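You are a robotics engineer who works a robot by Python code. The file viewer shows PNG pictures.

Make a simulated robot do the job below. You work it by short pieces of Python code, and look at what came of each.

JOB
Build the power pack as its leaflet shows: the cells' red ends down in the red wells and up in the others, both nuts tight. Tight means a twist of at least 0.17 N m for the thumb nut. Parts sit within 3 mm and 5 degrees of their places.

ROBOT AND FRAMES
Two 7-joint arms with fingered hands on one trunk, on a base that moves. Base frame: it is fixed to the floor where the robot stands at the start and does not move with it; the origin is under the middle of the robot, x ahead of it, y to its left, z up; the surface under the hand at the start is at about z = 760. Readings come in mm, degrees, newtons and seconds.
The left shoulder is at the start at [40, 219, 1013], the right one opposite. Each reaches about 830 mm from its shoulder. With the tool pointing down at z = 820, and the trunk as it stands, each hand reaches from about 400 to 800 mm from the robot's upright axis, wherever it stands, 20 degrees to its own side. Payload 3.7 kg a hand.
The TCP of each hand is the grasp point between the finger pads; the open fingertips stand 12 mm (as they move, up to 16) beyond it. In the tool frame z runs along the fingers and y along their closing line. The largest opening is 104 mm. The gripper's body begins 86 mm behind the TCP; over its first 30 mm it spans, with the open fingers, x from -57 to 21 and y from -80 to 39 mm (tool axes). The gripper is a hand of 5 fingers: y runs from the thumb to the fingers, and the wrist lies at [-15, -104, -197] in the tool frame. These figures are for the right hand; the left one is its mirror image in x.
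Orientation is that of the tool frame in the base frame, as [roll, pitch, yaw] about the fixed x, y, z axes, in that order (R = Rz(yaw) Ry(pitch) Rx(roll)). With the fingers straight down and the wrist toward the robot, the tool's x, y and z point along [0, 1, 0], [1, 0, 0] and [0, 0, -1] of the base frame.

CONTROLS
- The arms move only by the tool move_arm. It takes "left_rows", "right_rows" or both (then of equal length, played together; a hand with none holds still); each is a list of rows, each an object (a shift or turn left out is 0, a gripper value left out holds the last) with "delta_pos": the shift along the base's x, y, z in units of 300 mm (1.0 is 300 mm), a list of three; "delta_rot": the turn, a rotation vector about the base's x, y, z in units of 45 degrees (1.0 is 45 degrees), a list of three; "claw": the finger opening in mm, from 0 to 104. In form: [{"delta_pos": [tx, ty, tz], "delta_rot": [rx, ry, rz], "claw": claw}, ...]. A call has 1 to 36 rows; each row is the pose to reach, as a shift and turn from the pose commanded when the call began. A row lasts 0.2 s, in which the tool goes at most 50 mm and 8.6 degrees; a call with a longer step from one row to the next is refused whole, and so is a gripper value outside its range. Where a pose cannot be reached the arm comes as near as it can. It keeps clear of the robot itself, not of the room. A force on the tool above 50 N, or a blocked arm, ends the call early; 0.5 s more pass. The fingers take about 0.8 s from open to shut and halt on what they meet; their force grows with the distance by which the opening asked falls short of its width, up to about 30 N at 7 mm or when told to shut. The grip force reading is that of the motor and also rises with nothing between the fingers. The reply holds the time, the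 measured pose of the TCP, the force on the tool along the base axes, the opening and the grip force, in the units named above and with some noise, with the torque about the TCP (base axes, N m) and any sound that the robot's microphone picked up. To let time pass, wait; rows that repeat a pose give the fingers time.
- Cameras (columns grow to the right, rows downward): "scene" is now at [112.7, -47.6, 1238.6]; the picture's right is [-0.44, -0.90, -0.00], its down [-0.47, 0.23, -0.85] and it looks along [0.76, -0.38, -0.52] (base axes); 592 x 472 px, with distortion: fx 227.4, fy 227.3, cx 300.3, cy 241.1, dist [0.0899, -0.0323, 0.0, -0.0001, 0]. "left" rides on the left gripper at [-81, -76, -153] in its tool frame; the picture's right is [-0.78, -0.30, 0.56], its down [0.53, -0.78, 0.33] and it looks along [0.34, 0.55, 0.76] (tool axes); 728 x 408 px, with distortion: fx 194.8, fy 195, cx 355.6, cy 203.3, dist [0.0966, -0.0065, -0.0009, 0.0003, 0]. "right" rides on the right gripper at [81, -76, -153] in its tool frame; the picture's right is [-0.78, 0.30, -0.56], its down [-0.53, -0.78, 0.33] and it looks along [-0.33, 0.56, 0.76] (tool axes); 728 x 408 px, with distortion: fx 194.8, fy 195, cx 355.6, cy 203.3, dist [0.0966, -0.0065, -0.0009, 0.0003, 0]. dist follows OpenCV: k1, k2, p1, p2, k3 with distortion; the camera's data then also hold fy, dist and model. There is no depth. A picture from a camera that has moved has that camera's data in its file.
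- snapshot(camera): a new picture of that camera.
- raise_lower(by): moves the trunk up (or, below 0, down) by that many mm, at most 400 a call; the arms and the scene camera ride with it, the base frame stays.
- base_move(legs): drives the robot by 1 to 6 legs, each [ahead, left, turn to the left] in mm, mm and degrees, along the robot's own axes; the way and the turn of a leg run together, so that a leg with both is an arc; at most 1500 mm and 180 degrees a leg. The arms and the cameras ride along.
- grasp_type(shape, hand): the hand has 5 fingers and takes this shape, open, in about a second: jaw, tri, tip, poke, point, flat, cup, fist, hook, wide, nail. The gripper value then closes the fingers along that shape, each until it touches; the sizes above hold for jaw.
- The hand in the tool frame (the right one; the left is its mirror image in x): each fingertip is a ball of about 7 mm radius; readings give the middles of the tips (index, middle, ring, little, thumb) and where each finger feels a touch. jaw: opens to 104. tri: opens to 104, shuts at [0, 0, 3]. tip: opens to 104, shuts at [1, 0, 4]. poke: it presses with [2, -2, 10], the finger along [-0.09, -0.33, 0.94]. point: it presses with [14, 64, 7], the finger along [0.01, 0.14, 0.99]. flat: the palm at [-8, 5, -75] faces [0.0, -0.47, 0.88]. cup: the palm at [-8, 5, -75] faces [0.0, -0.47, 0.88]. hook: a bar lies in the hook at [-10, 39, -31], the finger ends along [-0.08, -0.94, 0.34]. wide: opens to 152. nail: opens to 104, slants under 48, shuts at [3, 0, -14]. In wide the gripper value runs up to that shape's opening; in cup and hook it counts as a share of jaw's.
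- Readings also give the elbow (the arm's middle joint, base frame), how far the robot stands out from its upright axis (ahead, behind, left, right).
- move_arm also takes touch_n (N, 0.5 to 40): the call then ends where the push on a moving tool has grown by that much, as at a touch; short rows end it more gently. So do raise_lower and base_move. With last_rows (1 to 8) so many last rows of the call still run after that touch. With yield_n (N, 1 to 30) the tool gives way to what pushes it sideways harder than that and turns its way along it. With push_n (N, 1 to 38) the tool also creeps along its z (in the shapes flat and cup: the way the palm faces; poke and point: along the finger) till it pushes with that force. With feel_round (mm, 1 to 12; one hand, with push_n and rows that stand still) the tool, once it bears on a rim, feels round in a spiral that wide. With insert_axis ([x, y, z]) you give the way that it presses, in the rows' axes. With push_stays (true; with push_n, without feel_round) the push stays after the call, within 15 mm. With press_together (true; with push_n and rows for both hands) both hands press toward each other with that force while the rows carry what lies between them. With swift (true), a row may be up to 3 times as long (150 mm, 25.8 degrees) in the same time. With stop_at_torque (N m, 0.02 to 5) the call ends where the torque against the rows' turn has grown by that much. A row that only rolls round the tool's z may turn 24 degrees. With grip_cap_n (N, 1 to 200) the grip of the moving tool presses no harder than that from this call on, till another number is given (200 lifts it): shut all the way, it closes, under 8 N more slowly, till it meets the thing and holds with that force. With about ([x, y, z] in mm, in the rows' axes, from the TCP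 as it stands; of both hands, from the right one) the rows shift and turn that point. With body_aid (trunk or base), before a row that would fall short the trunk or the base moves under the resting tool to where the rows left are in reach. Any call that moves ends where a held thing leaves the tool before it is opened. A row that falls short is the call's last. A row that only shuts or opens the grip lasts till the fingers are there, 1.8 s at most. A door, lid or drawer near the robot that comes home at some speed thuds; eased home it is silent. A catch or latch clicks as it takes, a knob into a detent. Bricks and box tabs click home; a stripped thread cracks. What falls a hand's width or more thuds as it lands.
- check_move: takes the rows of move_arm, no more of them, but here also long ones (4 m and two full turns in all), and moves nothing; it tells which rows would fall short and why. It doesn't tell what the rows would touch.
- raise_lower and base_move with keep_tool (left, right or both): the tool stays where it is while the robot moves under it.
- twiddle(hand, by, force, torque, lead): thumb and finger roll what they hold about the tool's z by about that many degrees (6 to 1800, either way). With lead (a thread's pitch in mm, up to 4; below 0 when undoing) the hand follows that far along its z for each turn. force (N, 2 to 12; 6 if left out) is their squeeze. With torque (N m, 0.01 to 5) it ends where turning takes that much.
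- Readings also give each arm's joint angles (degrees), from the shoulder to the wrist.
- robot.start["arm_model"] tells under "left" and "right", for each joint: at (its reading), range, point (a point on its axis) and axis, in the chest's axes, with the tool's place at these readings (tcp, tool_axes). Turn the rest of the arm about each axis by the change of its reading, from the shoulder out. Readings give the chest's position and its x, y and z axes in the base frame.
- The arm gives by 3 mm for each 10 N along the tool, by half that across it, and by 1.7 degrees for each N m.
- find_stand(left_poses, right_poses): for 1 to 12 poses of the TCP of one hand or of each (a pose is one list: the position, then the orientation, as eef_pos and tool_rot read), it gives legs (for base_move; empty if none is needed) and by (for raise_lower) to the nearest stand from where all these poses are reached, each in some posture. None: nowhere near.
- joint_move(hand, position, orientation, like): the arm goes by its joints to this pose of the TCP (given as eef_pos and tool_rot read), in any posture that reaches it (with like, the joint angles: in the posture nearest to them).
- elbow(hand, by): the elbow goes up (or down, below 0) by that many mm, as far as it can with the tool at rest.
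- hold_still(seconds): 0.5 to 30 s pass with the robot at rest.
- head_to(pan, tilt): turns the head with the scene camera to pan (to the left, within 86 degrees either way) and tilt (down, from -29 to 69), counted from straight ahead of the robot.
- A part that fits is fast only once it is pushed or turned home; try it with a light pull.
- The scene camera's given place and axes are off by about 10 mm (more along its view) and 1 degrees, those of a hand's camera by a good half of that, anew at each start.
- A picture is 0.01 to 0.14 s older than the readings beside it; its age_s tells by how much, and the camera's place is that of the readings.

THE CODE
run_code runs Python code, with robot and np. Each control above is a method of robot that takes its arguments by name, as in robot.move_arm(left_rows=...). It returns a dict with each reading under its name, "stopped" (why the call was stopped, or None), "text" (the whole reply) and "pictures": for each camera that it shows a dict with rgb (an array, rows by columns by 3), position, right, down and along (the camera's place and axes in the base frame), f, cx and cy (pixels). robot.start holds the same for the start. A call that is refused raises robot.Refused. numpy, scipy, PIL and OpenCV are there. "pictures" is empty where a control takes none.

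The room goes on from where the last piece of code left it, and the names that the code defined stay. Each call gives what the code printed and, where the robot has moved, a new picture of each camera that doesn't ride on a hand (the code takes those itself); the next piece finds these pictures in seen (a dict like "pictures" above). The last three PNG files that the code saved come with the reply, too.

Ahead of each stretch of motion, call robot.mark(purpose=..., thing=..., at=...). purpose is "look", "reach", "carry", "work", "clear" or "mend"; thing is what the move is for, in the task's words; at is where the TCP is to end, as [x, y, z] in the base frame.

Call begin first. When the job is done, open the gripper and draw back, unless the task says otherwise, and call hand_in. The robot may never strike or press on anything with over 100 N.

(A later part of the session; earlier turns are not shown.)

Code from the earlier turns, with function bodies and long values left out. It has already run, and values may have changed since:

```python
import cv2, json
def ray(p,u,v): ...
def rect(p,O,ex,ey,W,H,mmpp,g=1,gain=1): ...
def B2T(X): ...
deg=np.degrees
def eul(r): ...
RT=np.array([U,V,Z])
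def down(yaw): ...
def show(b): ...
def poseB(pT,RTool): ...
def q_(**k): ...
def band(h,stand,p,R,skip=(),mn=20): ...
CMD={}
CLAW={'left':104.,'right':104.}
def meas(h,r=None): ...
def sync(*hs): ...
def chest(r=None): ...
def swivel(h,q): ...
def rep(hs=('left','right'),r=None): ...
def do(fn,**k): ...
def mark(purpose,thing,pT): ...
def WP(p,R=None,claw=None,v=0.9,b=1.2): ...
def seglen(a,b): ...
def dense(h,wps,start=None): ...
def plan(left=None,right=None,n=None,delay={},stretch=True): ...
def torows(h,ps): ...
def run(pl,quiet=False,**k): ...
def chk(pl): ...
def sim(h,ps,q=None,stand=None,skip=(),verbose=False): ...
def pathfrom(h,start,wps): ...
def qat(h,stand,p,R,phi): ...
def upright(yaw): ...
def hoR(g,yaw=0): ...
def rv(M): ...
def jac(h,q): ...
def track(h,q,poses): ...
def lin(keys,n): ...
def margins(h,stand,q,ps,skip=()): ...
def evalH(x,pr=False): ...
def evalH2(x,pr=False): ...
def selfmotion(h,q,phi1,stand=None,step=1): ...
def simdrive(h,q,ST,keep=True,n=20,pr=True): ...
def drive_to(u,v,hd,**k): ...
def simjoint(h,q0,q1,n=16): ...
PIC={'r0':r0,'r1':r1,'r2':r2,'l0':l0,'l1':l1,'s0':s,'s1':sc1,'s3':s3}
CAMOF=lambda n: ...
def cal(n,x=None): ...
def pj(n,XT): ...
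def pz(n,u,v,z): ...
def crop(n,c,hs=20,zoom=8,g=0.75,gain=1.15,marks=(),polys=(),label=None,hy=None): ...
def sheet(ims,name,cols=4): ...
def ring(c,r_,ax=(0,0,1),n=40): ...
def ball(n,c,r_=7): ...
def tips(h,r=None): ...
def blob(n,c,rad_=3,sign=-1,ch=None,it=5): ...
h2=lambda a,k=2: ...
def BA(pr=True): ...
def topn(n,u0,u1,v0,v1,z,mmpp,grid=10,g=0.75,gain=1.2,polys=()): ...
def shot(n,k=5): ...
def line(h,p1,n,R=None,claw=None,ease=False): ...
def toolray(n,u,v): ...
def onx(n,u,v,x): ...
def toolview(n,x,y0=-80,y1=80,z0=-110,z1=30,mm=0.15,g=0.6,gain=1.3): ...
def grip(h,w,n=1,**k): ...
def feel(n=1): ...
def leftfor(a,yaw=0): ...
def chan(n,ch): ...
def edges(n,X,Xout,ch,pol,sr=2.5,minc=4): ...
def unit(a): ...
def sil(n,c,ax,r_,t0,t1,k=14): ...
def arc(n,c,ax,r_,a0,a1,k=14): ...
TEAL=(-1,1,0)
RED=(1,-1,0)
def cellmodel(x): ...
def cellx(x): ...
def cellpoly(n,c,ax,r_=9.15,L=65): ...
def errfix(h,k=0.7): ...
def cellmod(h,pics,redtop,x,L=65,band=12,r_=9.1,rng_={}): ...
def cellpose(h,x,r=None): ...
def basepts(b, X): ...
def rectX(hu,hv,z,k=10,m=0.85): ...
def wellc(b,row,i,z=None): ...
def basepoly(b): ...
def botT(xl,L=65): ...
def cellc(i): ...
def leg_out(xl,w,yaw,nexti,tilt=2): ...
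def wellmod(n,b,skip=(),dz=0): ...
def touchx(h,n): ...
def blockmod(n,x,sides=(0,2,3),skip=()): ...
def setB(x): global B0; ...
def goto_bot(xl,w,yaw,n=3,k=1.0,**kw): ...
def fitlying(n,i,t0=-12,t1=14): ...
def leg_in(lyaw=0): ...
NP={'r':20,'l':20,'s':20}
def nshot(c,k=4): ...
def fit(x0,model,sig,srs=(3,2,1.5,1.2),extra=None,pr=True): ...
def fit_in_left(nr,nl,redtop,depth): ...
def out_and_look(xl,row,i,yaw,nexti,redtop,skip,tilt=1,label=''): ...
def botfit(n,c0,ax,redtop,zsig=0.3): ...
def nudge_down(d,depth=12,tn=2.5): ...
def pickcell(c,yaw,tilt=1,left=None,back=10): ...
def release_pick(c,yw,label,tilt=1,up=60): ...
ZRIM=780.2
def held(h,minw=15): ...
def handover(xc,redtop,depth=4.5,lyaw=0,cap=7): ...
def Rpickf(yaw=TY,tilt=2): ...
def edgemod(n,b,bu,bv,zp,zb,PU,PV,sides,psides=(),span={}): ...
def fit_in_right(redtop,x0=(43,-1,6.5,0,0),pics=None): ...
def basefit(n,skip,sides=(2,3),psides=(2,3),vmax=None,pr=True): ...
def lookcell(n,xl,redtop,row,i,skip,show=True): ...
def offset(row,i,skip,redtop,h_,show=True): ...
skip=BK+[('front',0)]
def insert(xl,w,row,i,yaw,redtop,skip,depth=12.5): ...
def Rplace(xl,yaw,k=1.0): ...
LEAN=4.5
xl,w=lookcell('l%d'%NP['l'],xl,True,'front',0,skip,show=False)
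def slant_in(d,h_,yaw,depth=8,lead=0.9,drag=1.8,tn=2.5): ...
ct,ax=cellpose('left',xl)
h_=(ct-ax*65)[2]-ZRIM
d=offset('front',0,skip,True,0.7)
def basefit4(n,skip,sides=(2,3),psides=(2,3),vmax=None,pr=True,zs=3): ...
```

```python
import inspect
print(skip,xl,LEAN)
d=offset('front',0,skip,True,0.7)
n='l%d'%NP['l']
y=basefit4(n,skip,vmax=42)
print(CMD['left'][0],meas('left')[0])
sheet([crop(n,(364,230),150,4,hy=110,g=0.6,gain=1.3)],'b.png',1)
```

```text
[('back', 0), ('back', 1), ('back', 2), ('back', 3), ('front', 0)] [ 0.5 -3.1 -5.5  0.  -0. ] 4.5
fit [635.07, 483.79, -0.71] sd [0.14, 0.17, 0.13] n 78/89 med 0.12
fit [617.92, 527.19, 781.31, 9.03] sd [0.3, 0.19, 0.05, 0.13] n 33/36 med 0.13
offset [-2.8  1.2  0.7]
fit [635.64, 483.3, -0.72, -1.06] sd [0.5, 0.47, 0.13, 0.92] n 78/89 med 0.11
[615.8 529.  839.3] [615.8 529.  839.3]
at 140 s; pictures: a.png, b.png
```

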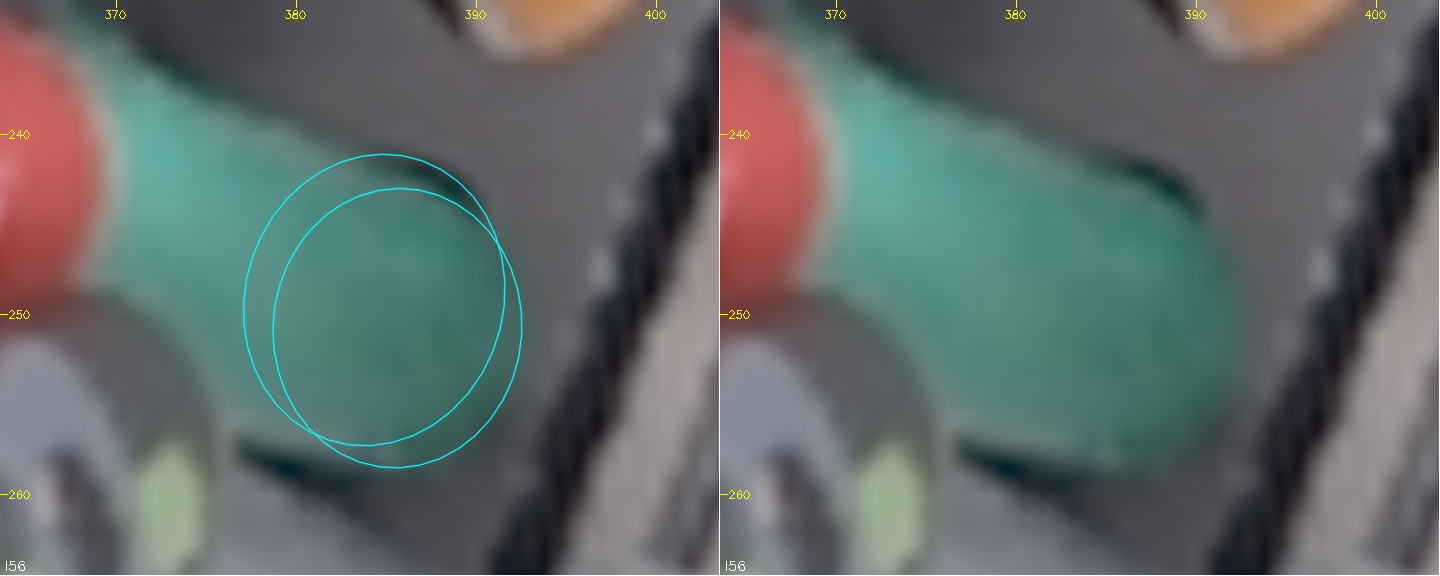

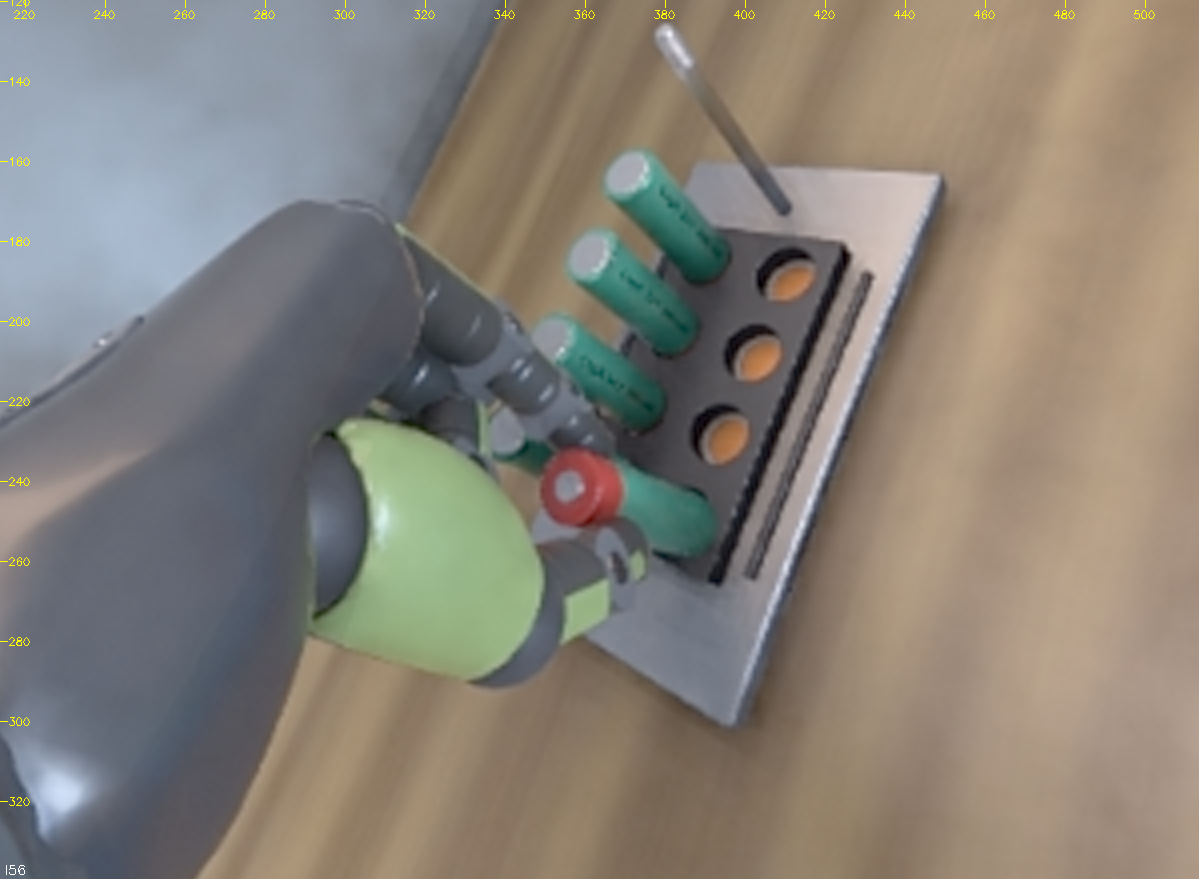

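```python
p0,R=CMD['left']
mark('carry','cell into its front well',p0+[2.8,-1.2,-9])
r=run({'left':[(p0+[0,0,2.2],R,None),(p0+[2.8,-1.2,2.2],R,None)]})
n=nshot('l',6);y4=basefit4(n,skip,vmax=42);zt=meas('left')[0][2]-y4[3];print('true tcp z',zt)
h_=0.7+max(0,zt-840.4);print(h_)
d=offset('front',0,skip,True,h_)
```

```text
t 141.1 chest [ 124.9  230.9 1228.3] hd 28.6 ['left_touch: [[0.0, 7.8, 3.8], -, -, -, [-0.6, -9.6, 2.4]]', "left joints allow a turn about the tool's z of: [20.0, -20.0]"]
  left [620.  528.2 840.9] err [ 1.4  0.4 -0.6] [0. 0. 0.] F [-0.6  0.3 -0.4] w 13.1 g 7.2 | q [64, 18, -79, 54, 102, -47, -52] phi 77 clr 88 bin16
fit [636.32, 483.17, -0.72, -1.89] sd [0.49, 0.46, 0.13, 0.93] n 78/89 med 0.12
true tcp z 842.7932124072086
3.09321240720858
fit [635.36, 484.03, -0.72] sd [0.14, 0.17, 0.13] n 78/89 med 0.13
fit [620.52, 526.58, 783.7, 9.03] sd [0.27, 0.19, 0.05, 0.13] n 33/36 med 0.17
offset [-0.5  0.3  3.1]
at 141 s; pictures: scene, a.png
```

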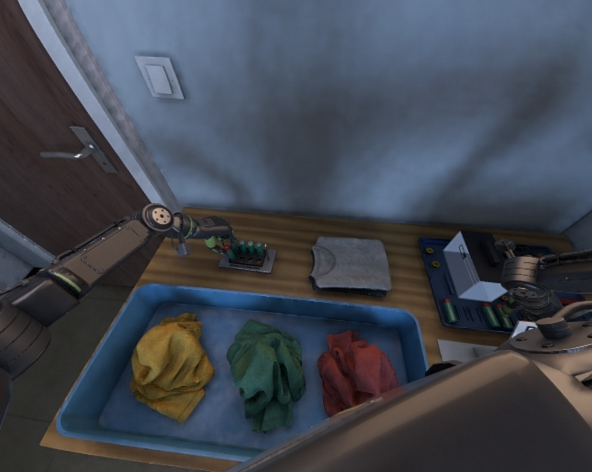

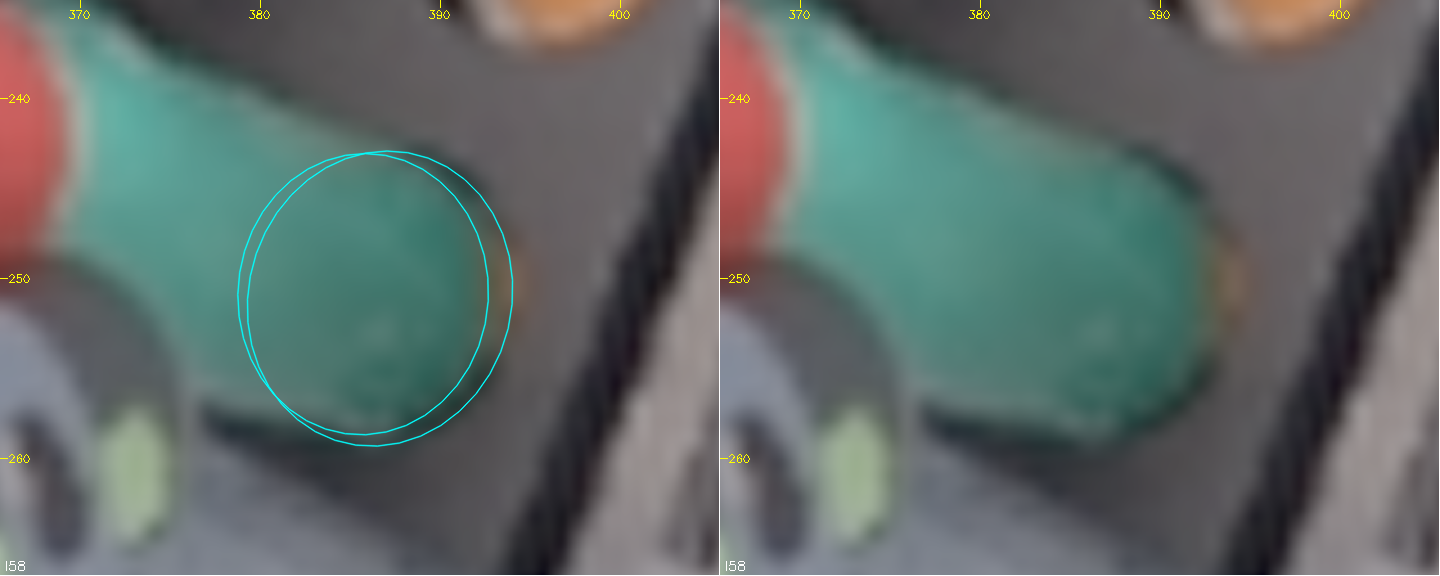

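```python
w_=nudge_down([0.35,-0.2],11,2.5)
n=nshot('l',6);y4=basefit4(n,skip,vmax=42);zt=meas('left')[0][2]-y4[3];print('true tcp z',zt,'depth',840.4-zt)
sheet([crop(n,(375,245),50,12,hy=35)],'b.png',1)
```

```text
STOPPED: stopped in row 5 (left hand): the force on the tool changed by as much as was asked; the commanded pose now lies on the row's line, as far along as the tool got
t 142.5 chest [ 124.7  231.  1228.3] hd 28.6 ['left_touch: [[-0.4, 7.6, 3.6], -, -, -, [-1.1, -8.8, 3.0]]', "left joints allow a turn about the tool's z of: [20.0, -20.0]", "stopped in row 5 (left hand): the force on the tool changed by as much as was asked; the commanded pose now lies on the row's line, as far along as the tool got"]
  left [620.  527.1 837. ] err [0. 0. 0.] [0. 0. 0.] F [0.3 1.3 1.3] w 13.2 g 6.5 | q [64, 18, -79, 54, 102, -47, -52] phi 77 clr 85 bin16
went 3.9
fit [636.7, 483.93, -0.73, 0.16] sd [0.47, 0.43, 0.13, 0.88] n 78/89 med 0.12
true tcp z 836.8416284247252 depth 3.558371575274805
at 143 s; pictures: scene, b.png
```

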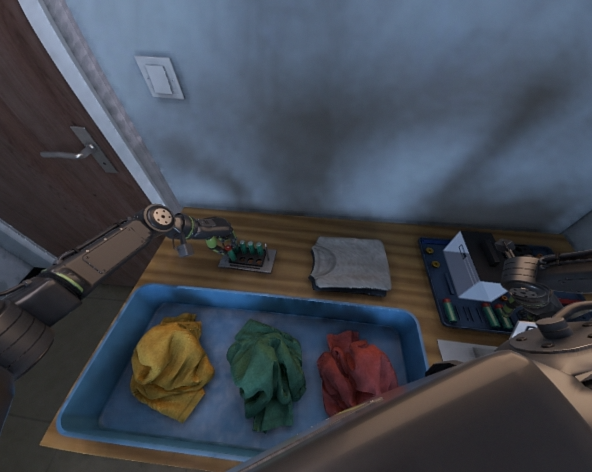

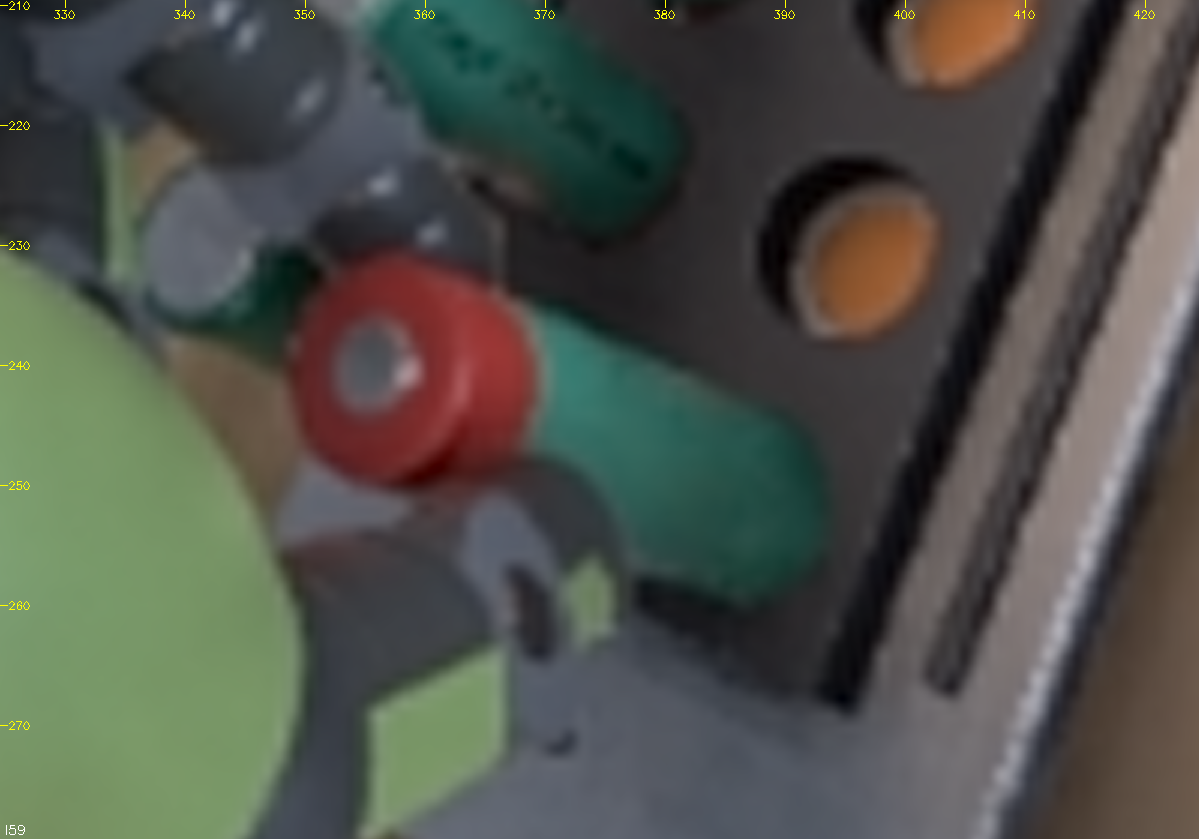

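```python
for m in ['l56','l58','l59']:
    x=fit(xl,lambda x:cellmod('left',[m],True,x)[:4],[0.7,0.7,2,.1,.1],srs=(3,2,1.2))
d=offset('front',0,skip,True,0.0)
sheet([crop(m,(372,245),32,10,hy=24,g=0.6,gain=1.3) for m in ['l56','l58','l59']],'b.png',2)
```

```text
fit [0.96, -3.23, -5.82, 0.05, 0.03] sd [0.45, 0.47, 0.95, 0.06, 0.06] n 36/56 med 0.06
fit [0.86, -3.5, -4.87, 0.03, 0.01] sd [0.45, 0.47, 0.97, 0.06, 0.06] n 35/56 med 0.06
fit [0.93, -2.46, -9.06, 0.09, 0.07] sd [0.46, 0.47, 0.92, 0.06, 0.06] n 36/56 med 0.06
fit [636.79, 483.85, -0.72] sd [0.14, 0.17, 0.13] n 78/89 med 0.13
fit [621.58, 526.24, 780.61, 9.04] sd [0.27, 0.18, 0.05, 0.13] n 33/36 med 0.08
offset [-0.9  0.2 -0. ]
at 143 s; pictures: a.png, b.png
```

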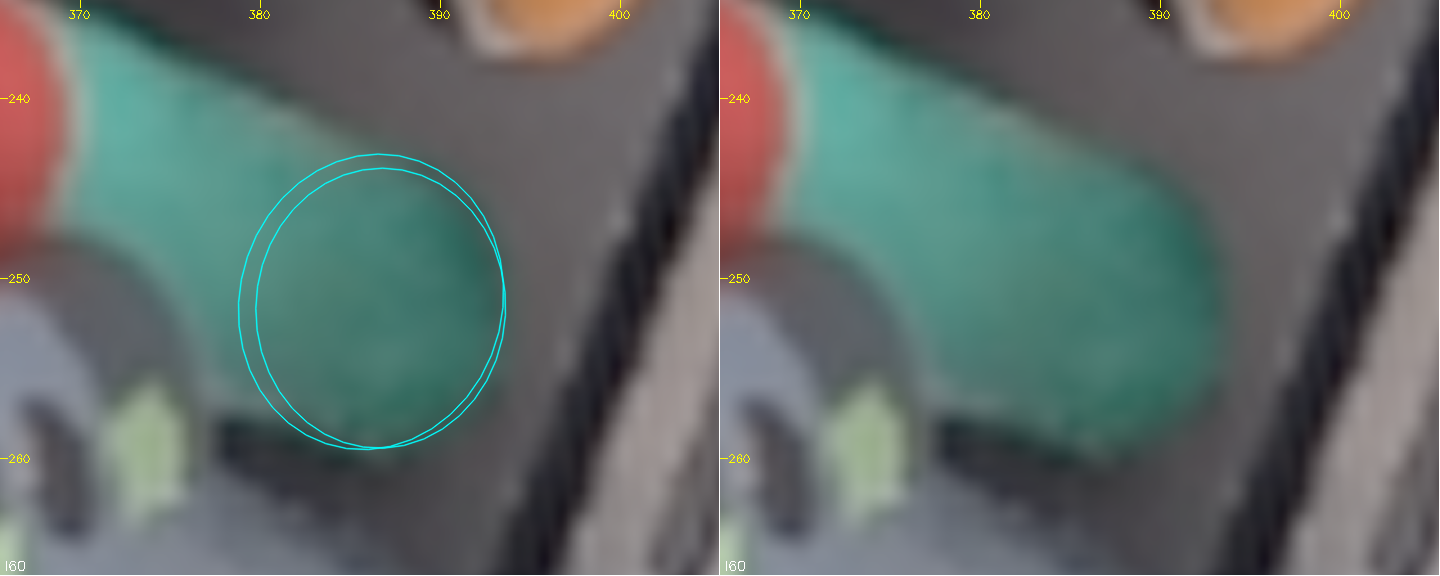

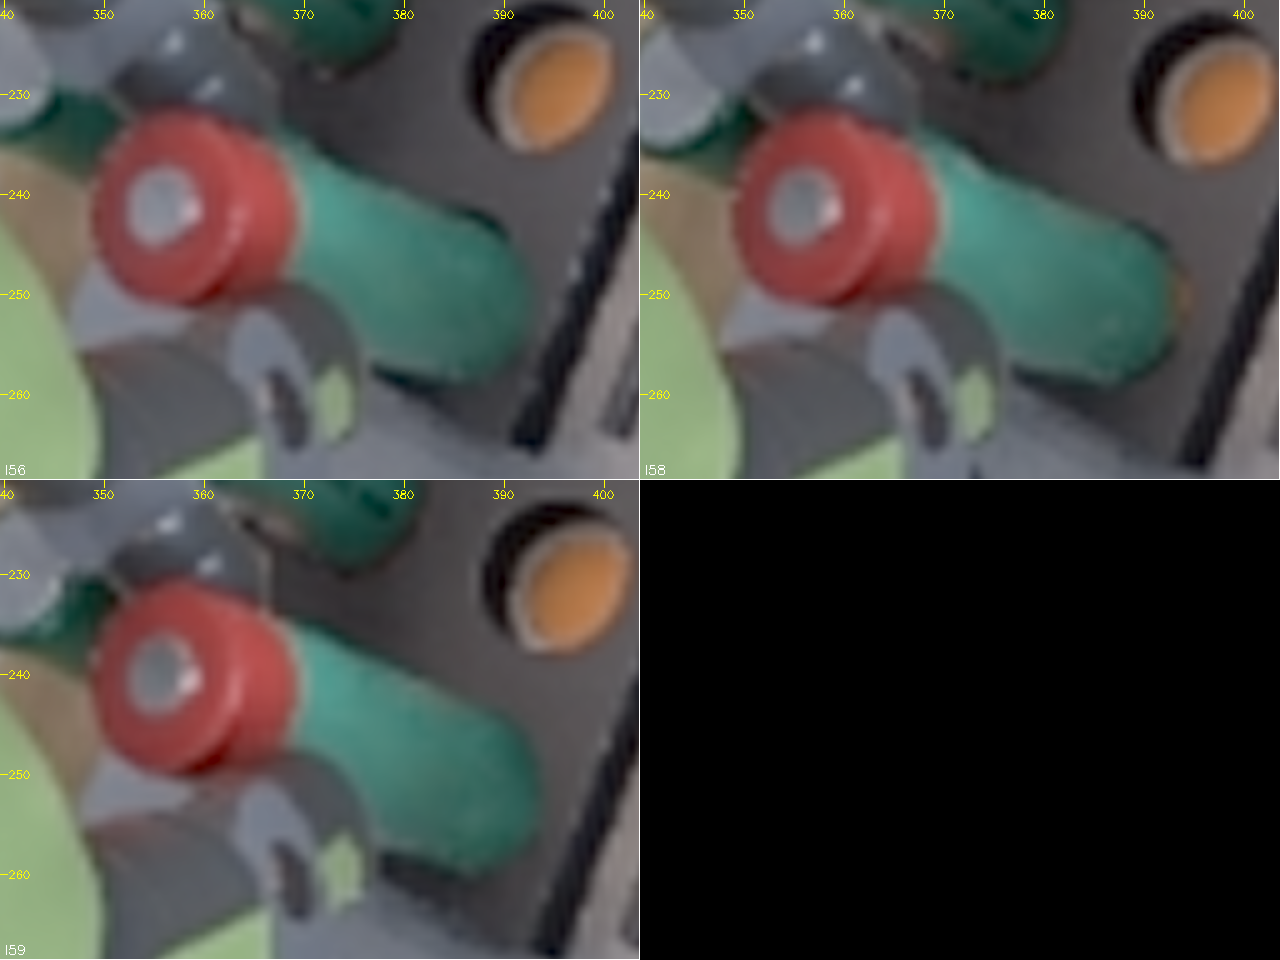

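```python
mark('clear','cell in its well',CMD['left'][0]+[0,0,60])
r=do('move_arm',left_rows=[{'claw':22.}]);CLAW['left']=22.;rep(('left',))
n=nshot('l',4);sheet([crop(n,(365,240),50,12,hy=35)],'b.png',1)
```

```text
t 143.8 chest [ 124.7  230.9 1228.3] hd 28.6 ['left_mean force: [0.05, 0.1, 0.77]', 'right_mean force: [0.07, 0.08, -0.21]', "left joints allow a turn about the tool's z of: [20.0, -20.0]"]
  left [619.9 527.  836.7] err [-0.1 -0.  -0.3] [0. 0. 0.] F [-0.6  0.1 -0.1] w 24.1 g 0.1 | q [64, 18, -79, 54, 102, -47, -52] phi 77 clr 85 bin16
at 144 s; pictures: scene, b.png
```

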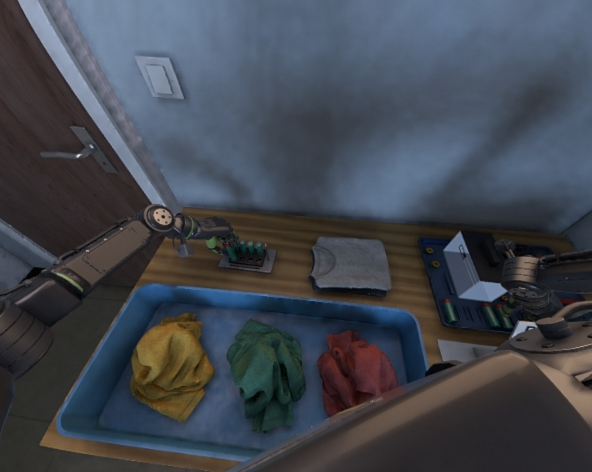

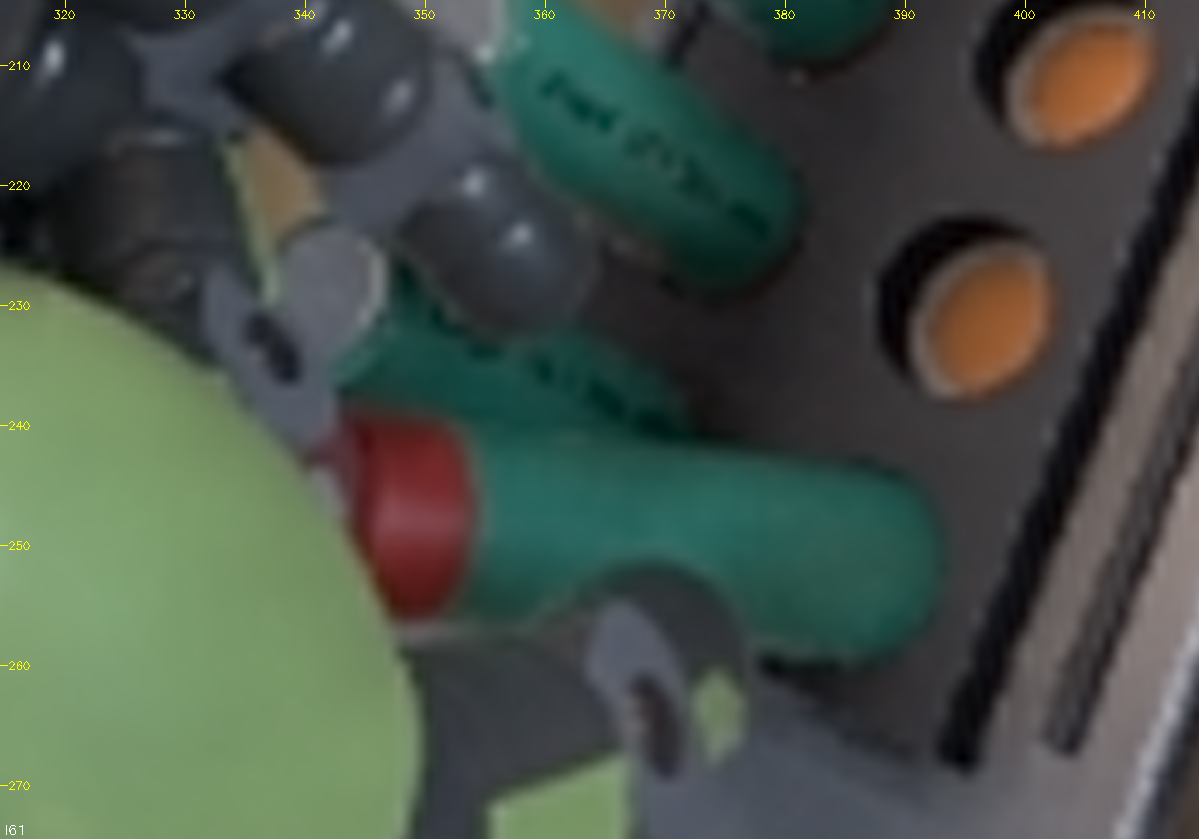

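```python
n=nshot('l',8);s=nshot('s',8)
y=basefit(n,skip,vmax=42);w=wellc(y,'front',0);print(w)
def m(x):
    c=np.array(x[:3]);ax=unit([x[3],x[4],1]);o=[]
    o+=[(n,X,Xo,TEAL,1,6) for X,Xo in sil(n,c,ax,9.1,4,50,16)]
    o+=[(n,X,Xo,RED,1,6) for X,Xo in sil(n,c,ax,9.1,56,63,4)]
    X,Xo=arc(n,c+ax*54,ax,9.1,-60,60);o.append((n,X,X-ax,RED,1,15))
    X,Xo=arc(n,c+ax*0.3,ax,9.0,-88,88,24);o.append((n,X,Xo,TEAL,1,5))
    return o
x=fit(list(w)+[0.12,0.28],m,[2,2,3,.3,.3],srs=(6,4,2.5,1.5,1.2))
c_=x[:3];ax=unit([x[3],x[4],1]);print('foot',c_-w,'top',c_+ax*65,'tilt',deg(np.arccos(ax[2])))
print(tips('left'))
sheet([crop(n,(365,240),50,10,hy=35,g=0.55,gain=1.4,polys=cellpoly(n,c_+ax*65,ax)),crop(s,(238,250),25,20,hy=18,g=0.55,gain=1.6)],'b.png',2)
```

```text
fit [636.83, 483.9, -0.72] sd [0.13, 0.17, 0.13] n 77/89 med 0.12
[622.5 526.1 780.6]
fit [622.38, 525.48, 776.04, 0.34, 0.29] sd [1.01, 0.24, 2.09, 0.02, 0.01] n 59/78 med 0.19
foot [-0.1 -0.6 -4.6] top [642.4 542.7 835.4] tilt 23.966436524717476
[[632.2 513.4 834.3]
 [619.7 539.9 884.8]
 [630.3 554.5 892.4]
 [636.5 563.9 897.7]
 [607.  539.2 831.7]]
at 144 s; pictures: b.png
```

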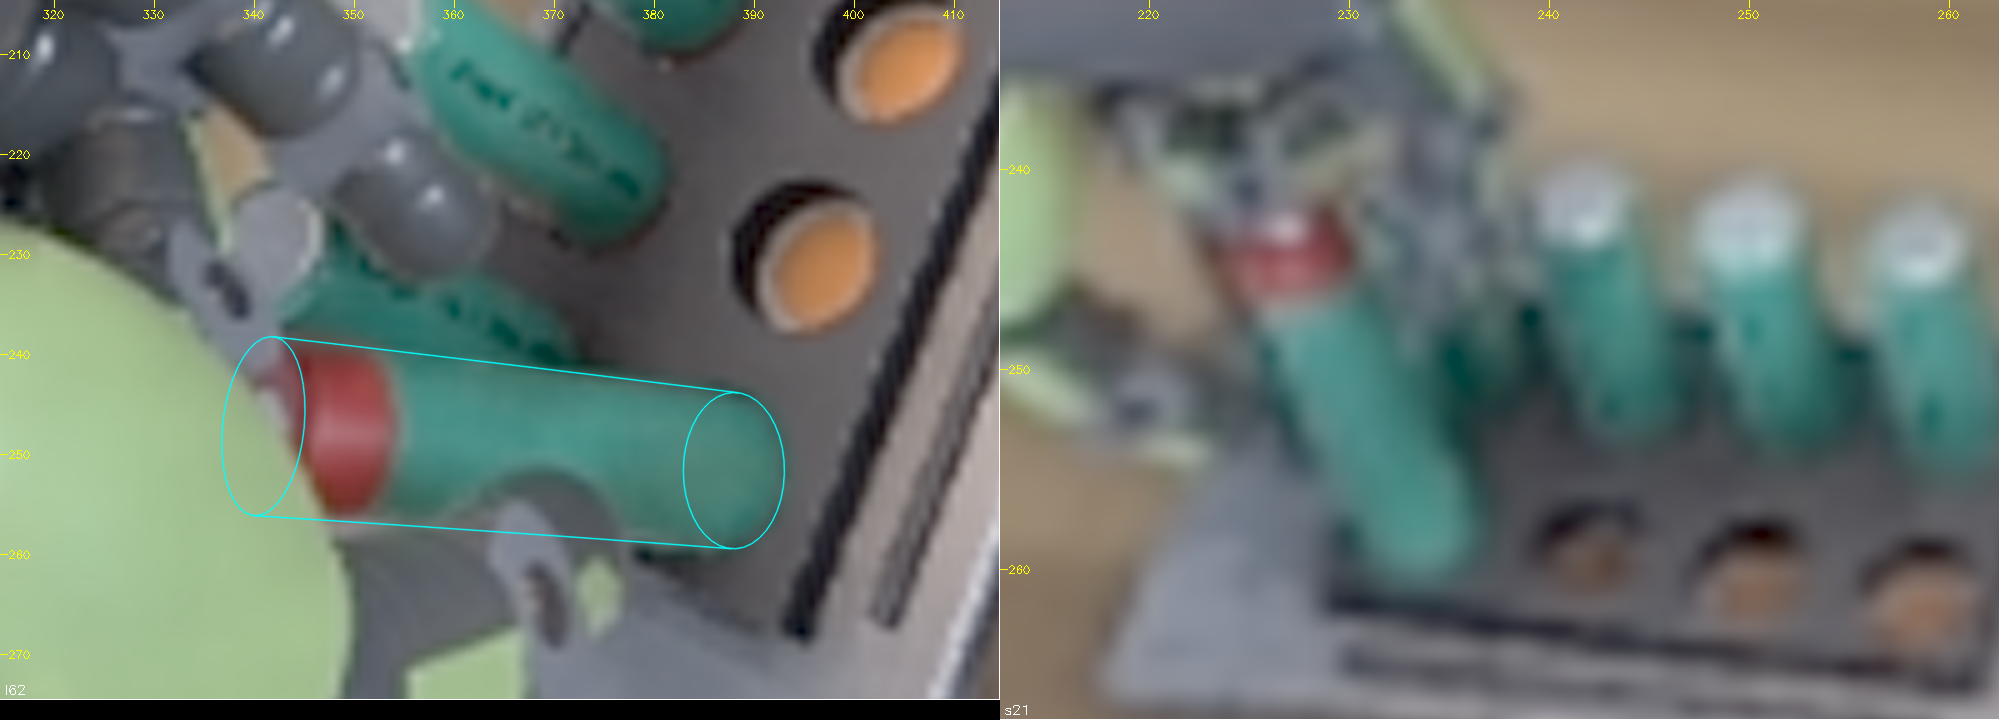

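```python
cellfit=(c_.copy(),ax.copy(),y.copy())
L=[]
for k in PIC:
    if k[0]=='r' and 'read' in PIC[k]:
        rd=PIC[k]['read'];pl_,Rl=meas('left',rd);cam=B2T(cal(k)['position']);ct=Rl.T@(cam-pl_)
        if np.linalg.norm(ct)<330: L.append(k);print(k,ct,rd['left_shape'],rd['left_width'])
k=L[-1];rd=PIC[k]['read'];pl_,Rl=meas('left',rd)
sheet([crop(k,pj(k,pl_+Rl@[10,10,-35])[0],70,9,hy=60,g=0.55,gain=1.4,marks=pj(k,tips('left',rd)))],'a.png',1)
```

```text
r10 [-150.9  -73.4   10.4] tip 30.6
r11 [-149.   -67.9  -33.2] tip 22.9
r12 [-148.6  -68.1  -33. ] tip 12.1
r13 [-148.8  -67.8  -33.3] tip 14.1
r21 [-150.3  -72.1   -8.6] tip 22.9
r22 [-150.8  -72.3  -42.5] tip 11.3
r24 [-151.7  -73.8   -9.4] tip 23.8
r25 [-149.3  -68.4  -36.4] tip 10.9
r27 [-150.6  -70.3   -6.7] tip 26.7
r28 [-151.2  -68.6  -41.6] tip 13.9
r31 [-153.3  -72.    -3.4] tip 25.8
r32 [-149.7  -66.8  -42.3] tip 12.3
at 144 s; pictures: a.png
```

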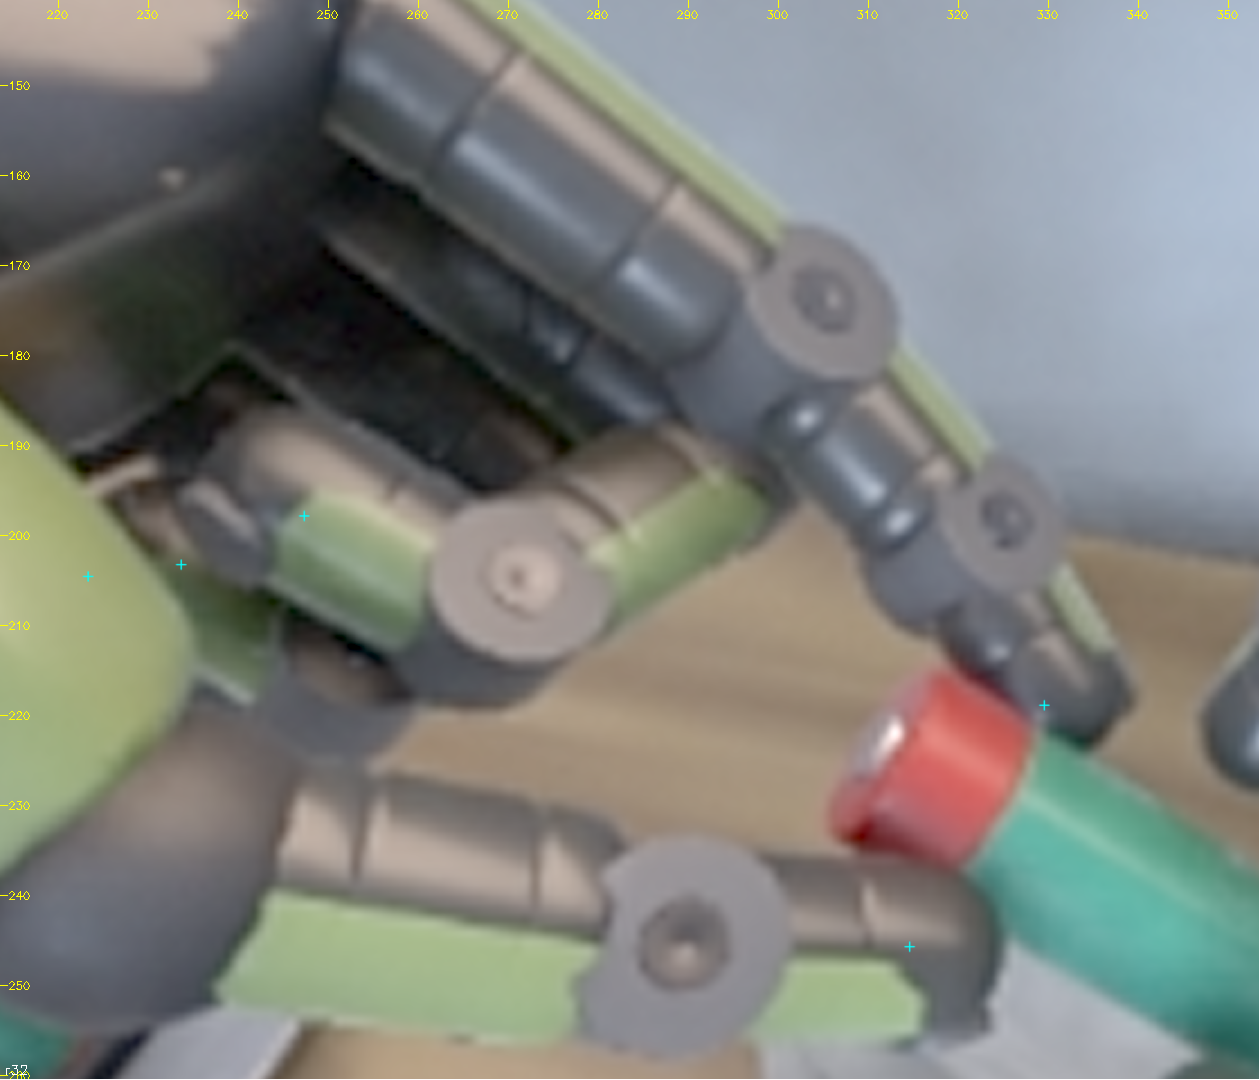

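```python
def trayh(n,u,v,h='left'):
    p,R=meas(h,PIC[n]['read']);q=cal(n);o=B2T(q['position']);d=RT@ray(q,u,v)
    return R.T@(o-p),R.T@d
def tri2(rs):
    A=np.zeros((3,3));b=np.zeros(3)
    for o,d in rs:
        d=d/np.linalg.norm(d);M=np.eye(3)-np.outer(d,d);A+=M;b+=M@o
    X=np.linalg.solve(A,b);return X,[np.linalg.norm(np.cross(X-o,d/np.linalg.norm(d))) for o,d in rs]
print('mid DIP face',tri2([trayh('r32',271.5,204.5),trayh('l62',337,233)]))
print('thumb IP face',tri2([trayh('r32',289.5,246),trayh('l58',368,261)]))
def atx(n,u,v,x):
    o,d=trayh(n,u,v);return o+d*(x-o[0])/d[0]
print('idx DIP',atx('r32',325.5,198,-10),'PIP',atx('r32',305.5,174,-13))
print('mid PIP',atx('r32',298,192,9),'mid low',atx('r32',281,211,8),atx('r32',299,198,9),'ring DIP',atx('r32',250,217,22))
print(PIC['r32']['read']['left_fingertips'])
p,R=meas('left',PIC['r32']['read']);Rb=RT.T@R
ims=[]
for x in (0,12):
    im=rect(cal('r32'),RT.T@p+Rb@[x,-70,-110],Rb[:,1],Rb[:,2],140,130,0.15,0.6,1.3).copy()
    for y_ in range(-70,70,10):
        cv2.putText(im,str(y_),(int((y_+70)/.15),12),0,0.4,(255,255,0),1)
        for z in range(-110,20,10): cv2.circle(im,(int((y_+70)/.15),int((z+110)/.15)),2,(255,255,0),-1)
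    for z in range(-110,20,10): cv2.putText(im,str(z),(2,int((z+110)/.15)+4),0,0.4,(255,255,0),1)
    ims.append(im)
sheet(ims,'a.png',2)
```

```text
mid DIP face (array([ -1.2,  -3.1, -41.3]), [np.float64(0.4702119644357011), np.float64(0.470211964435689)])
thumb IP face (array([-10. , -28.2, -16.6]), [np.float64(1.4307017621064342), np.float64(1.4307017621064266)])
idx DIP [-10.   22.3  -8.8] PIP [-13.   29.6 -33. ]
mid PIP [  9.   24.2 -29. ] mid low [  8.    0.3 -32.7] [  9.   19.5 -25.7] ring DIP [ 22.  -10.5 -49.1]
[[-1.7, 11.5, 4.5], [9.6, -2.5, -57.9], [25.7, -5.2, -64.6], [37.0, -6.0, -71.1], [-0.1, -15.1, 2.5]]
at 144 s; pictures: a.png
```

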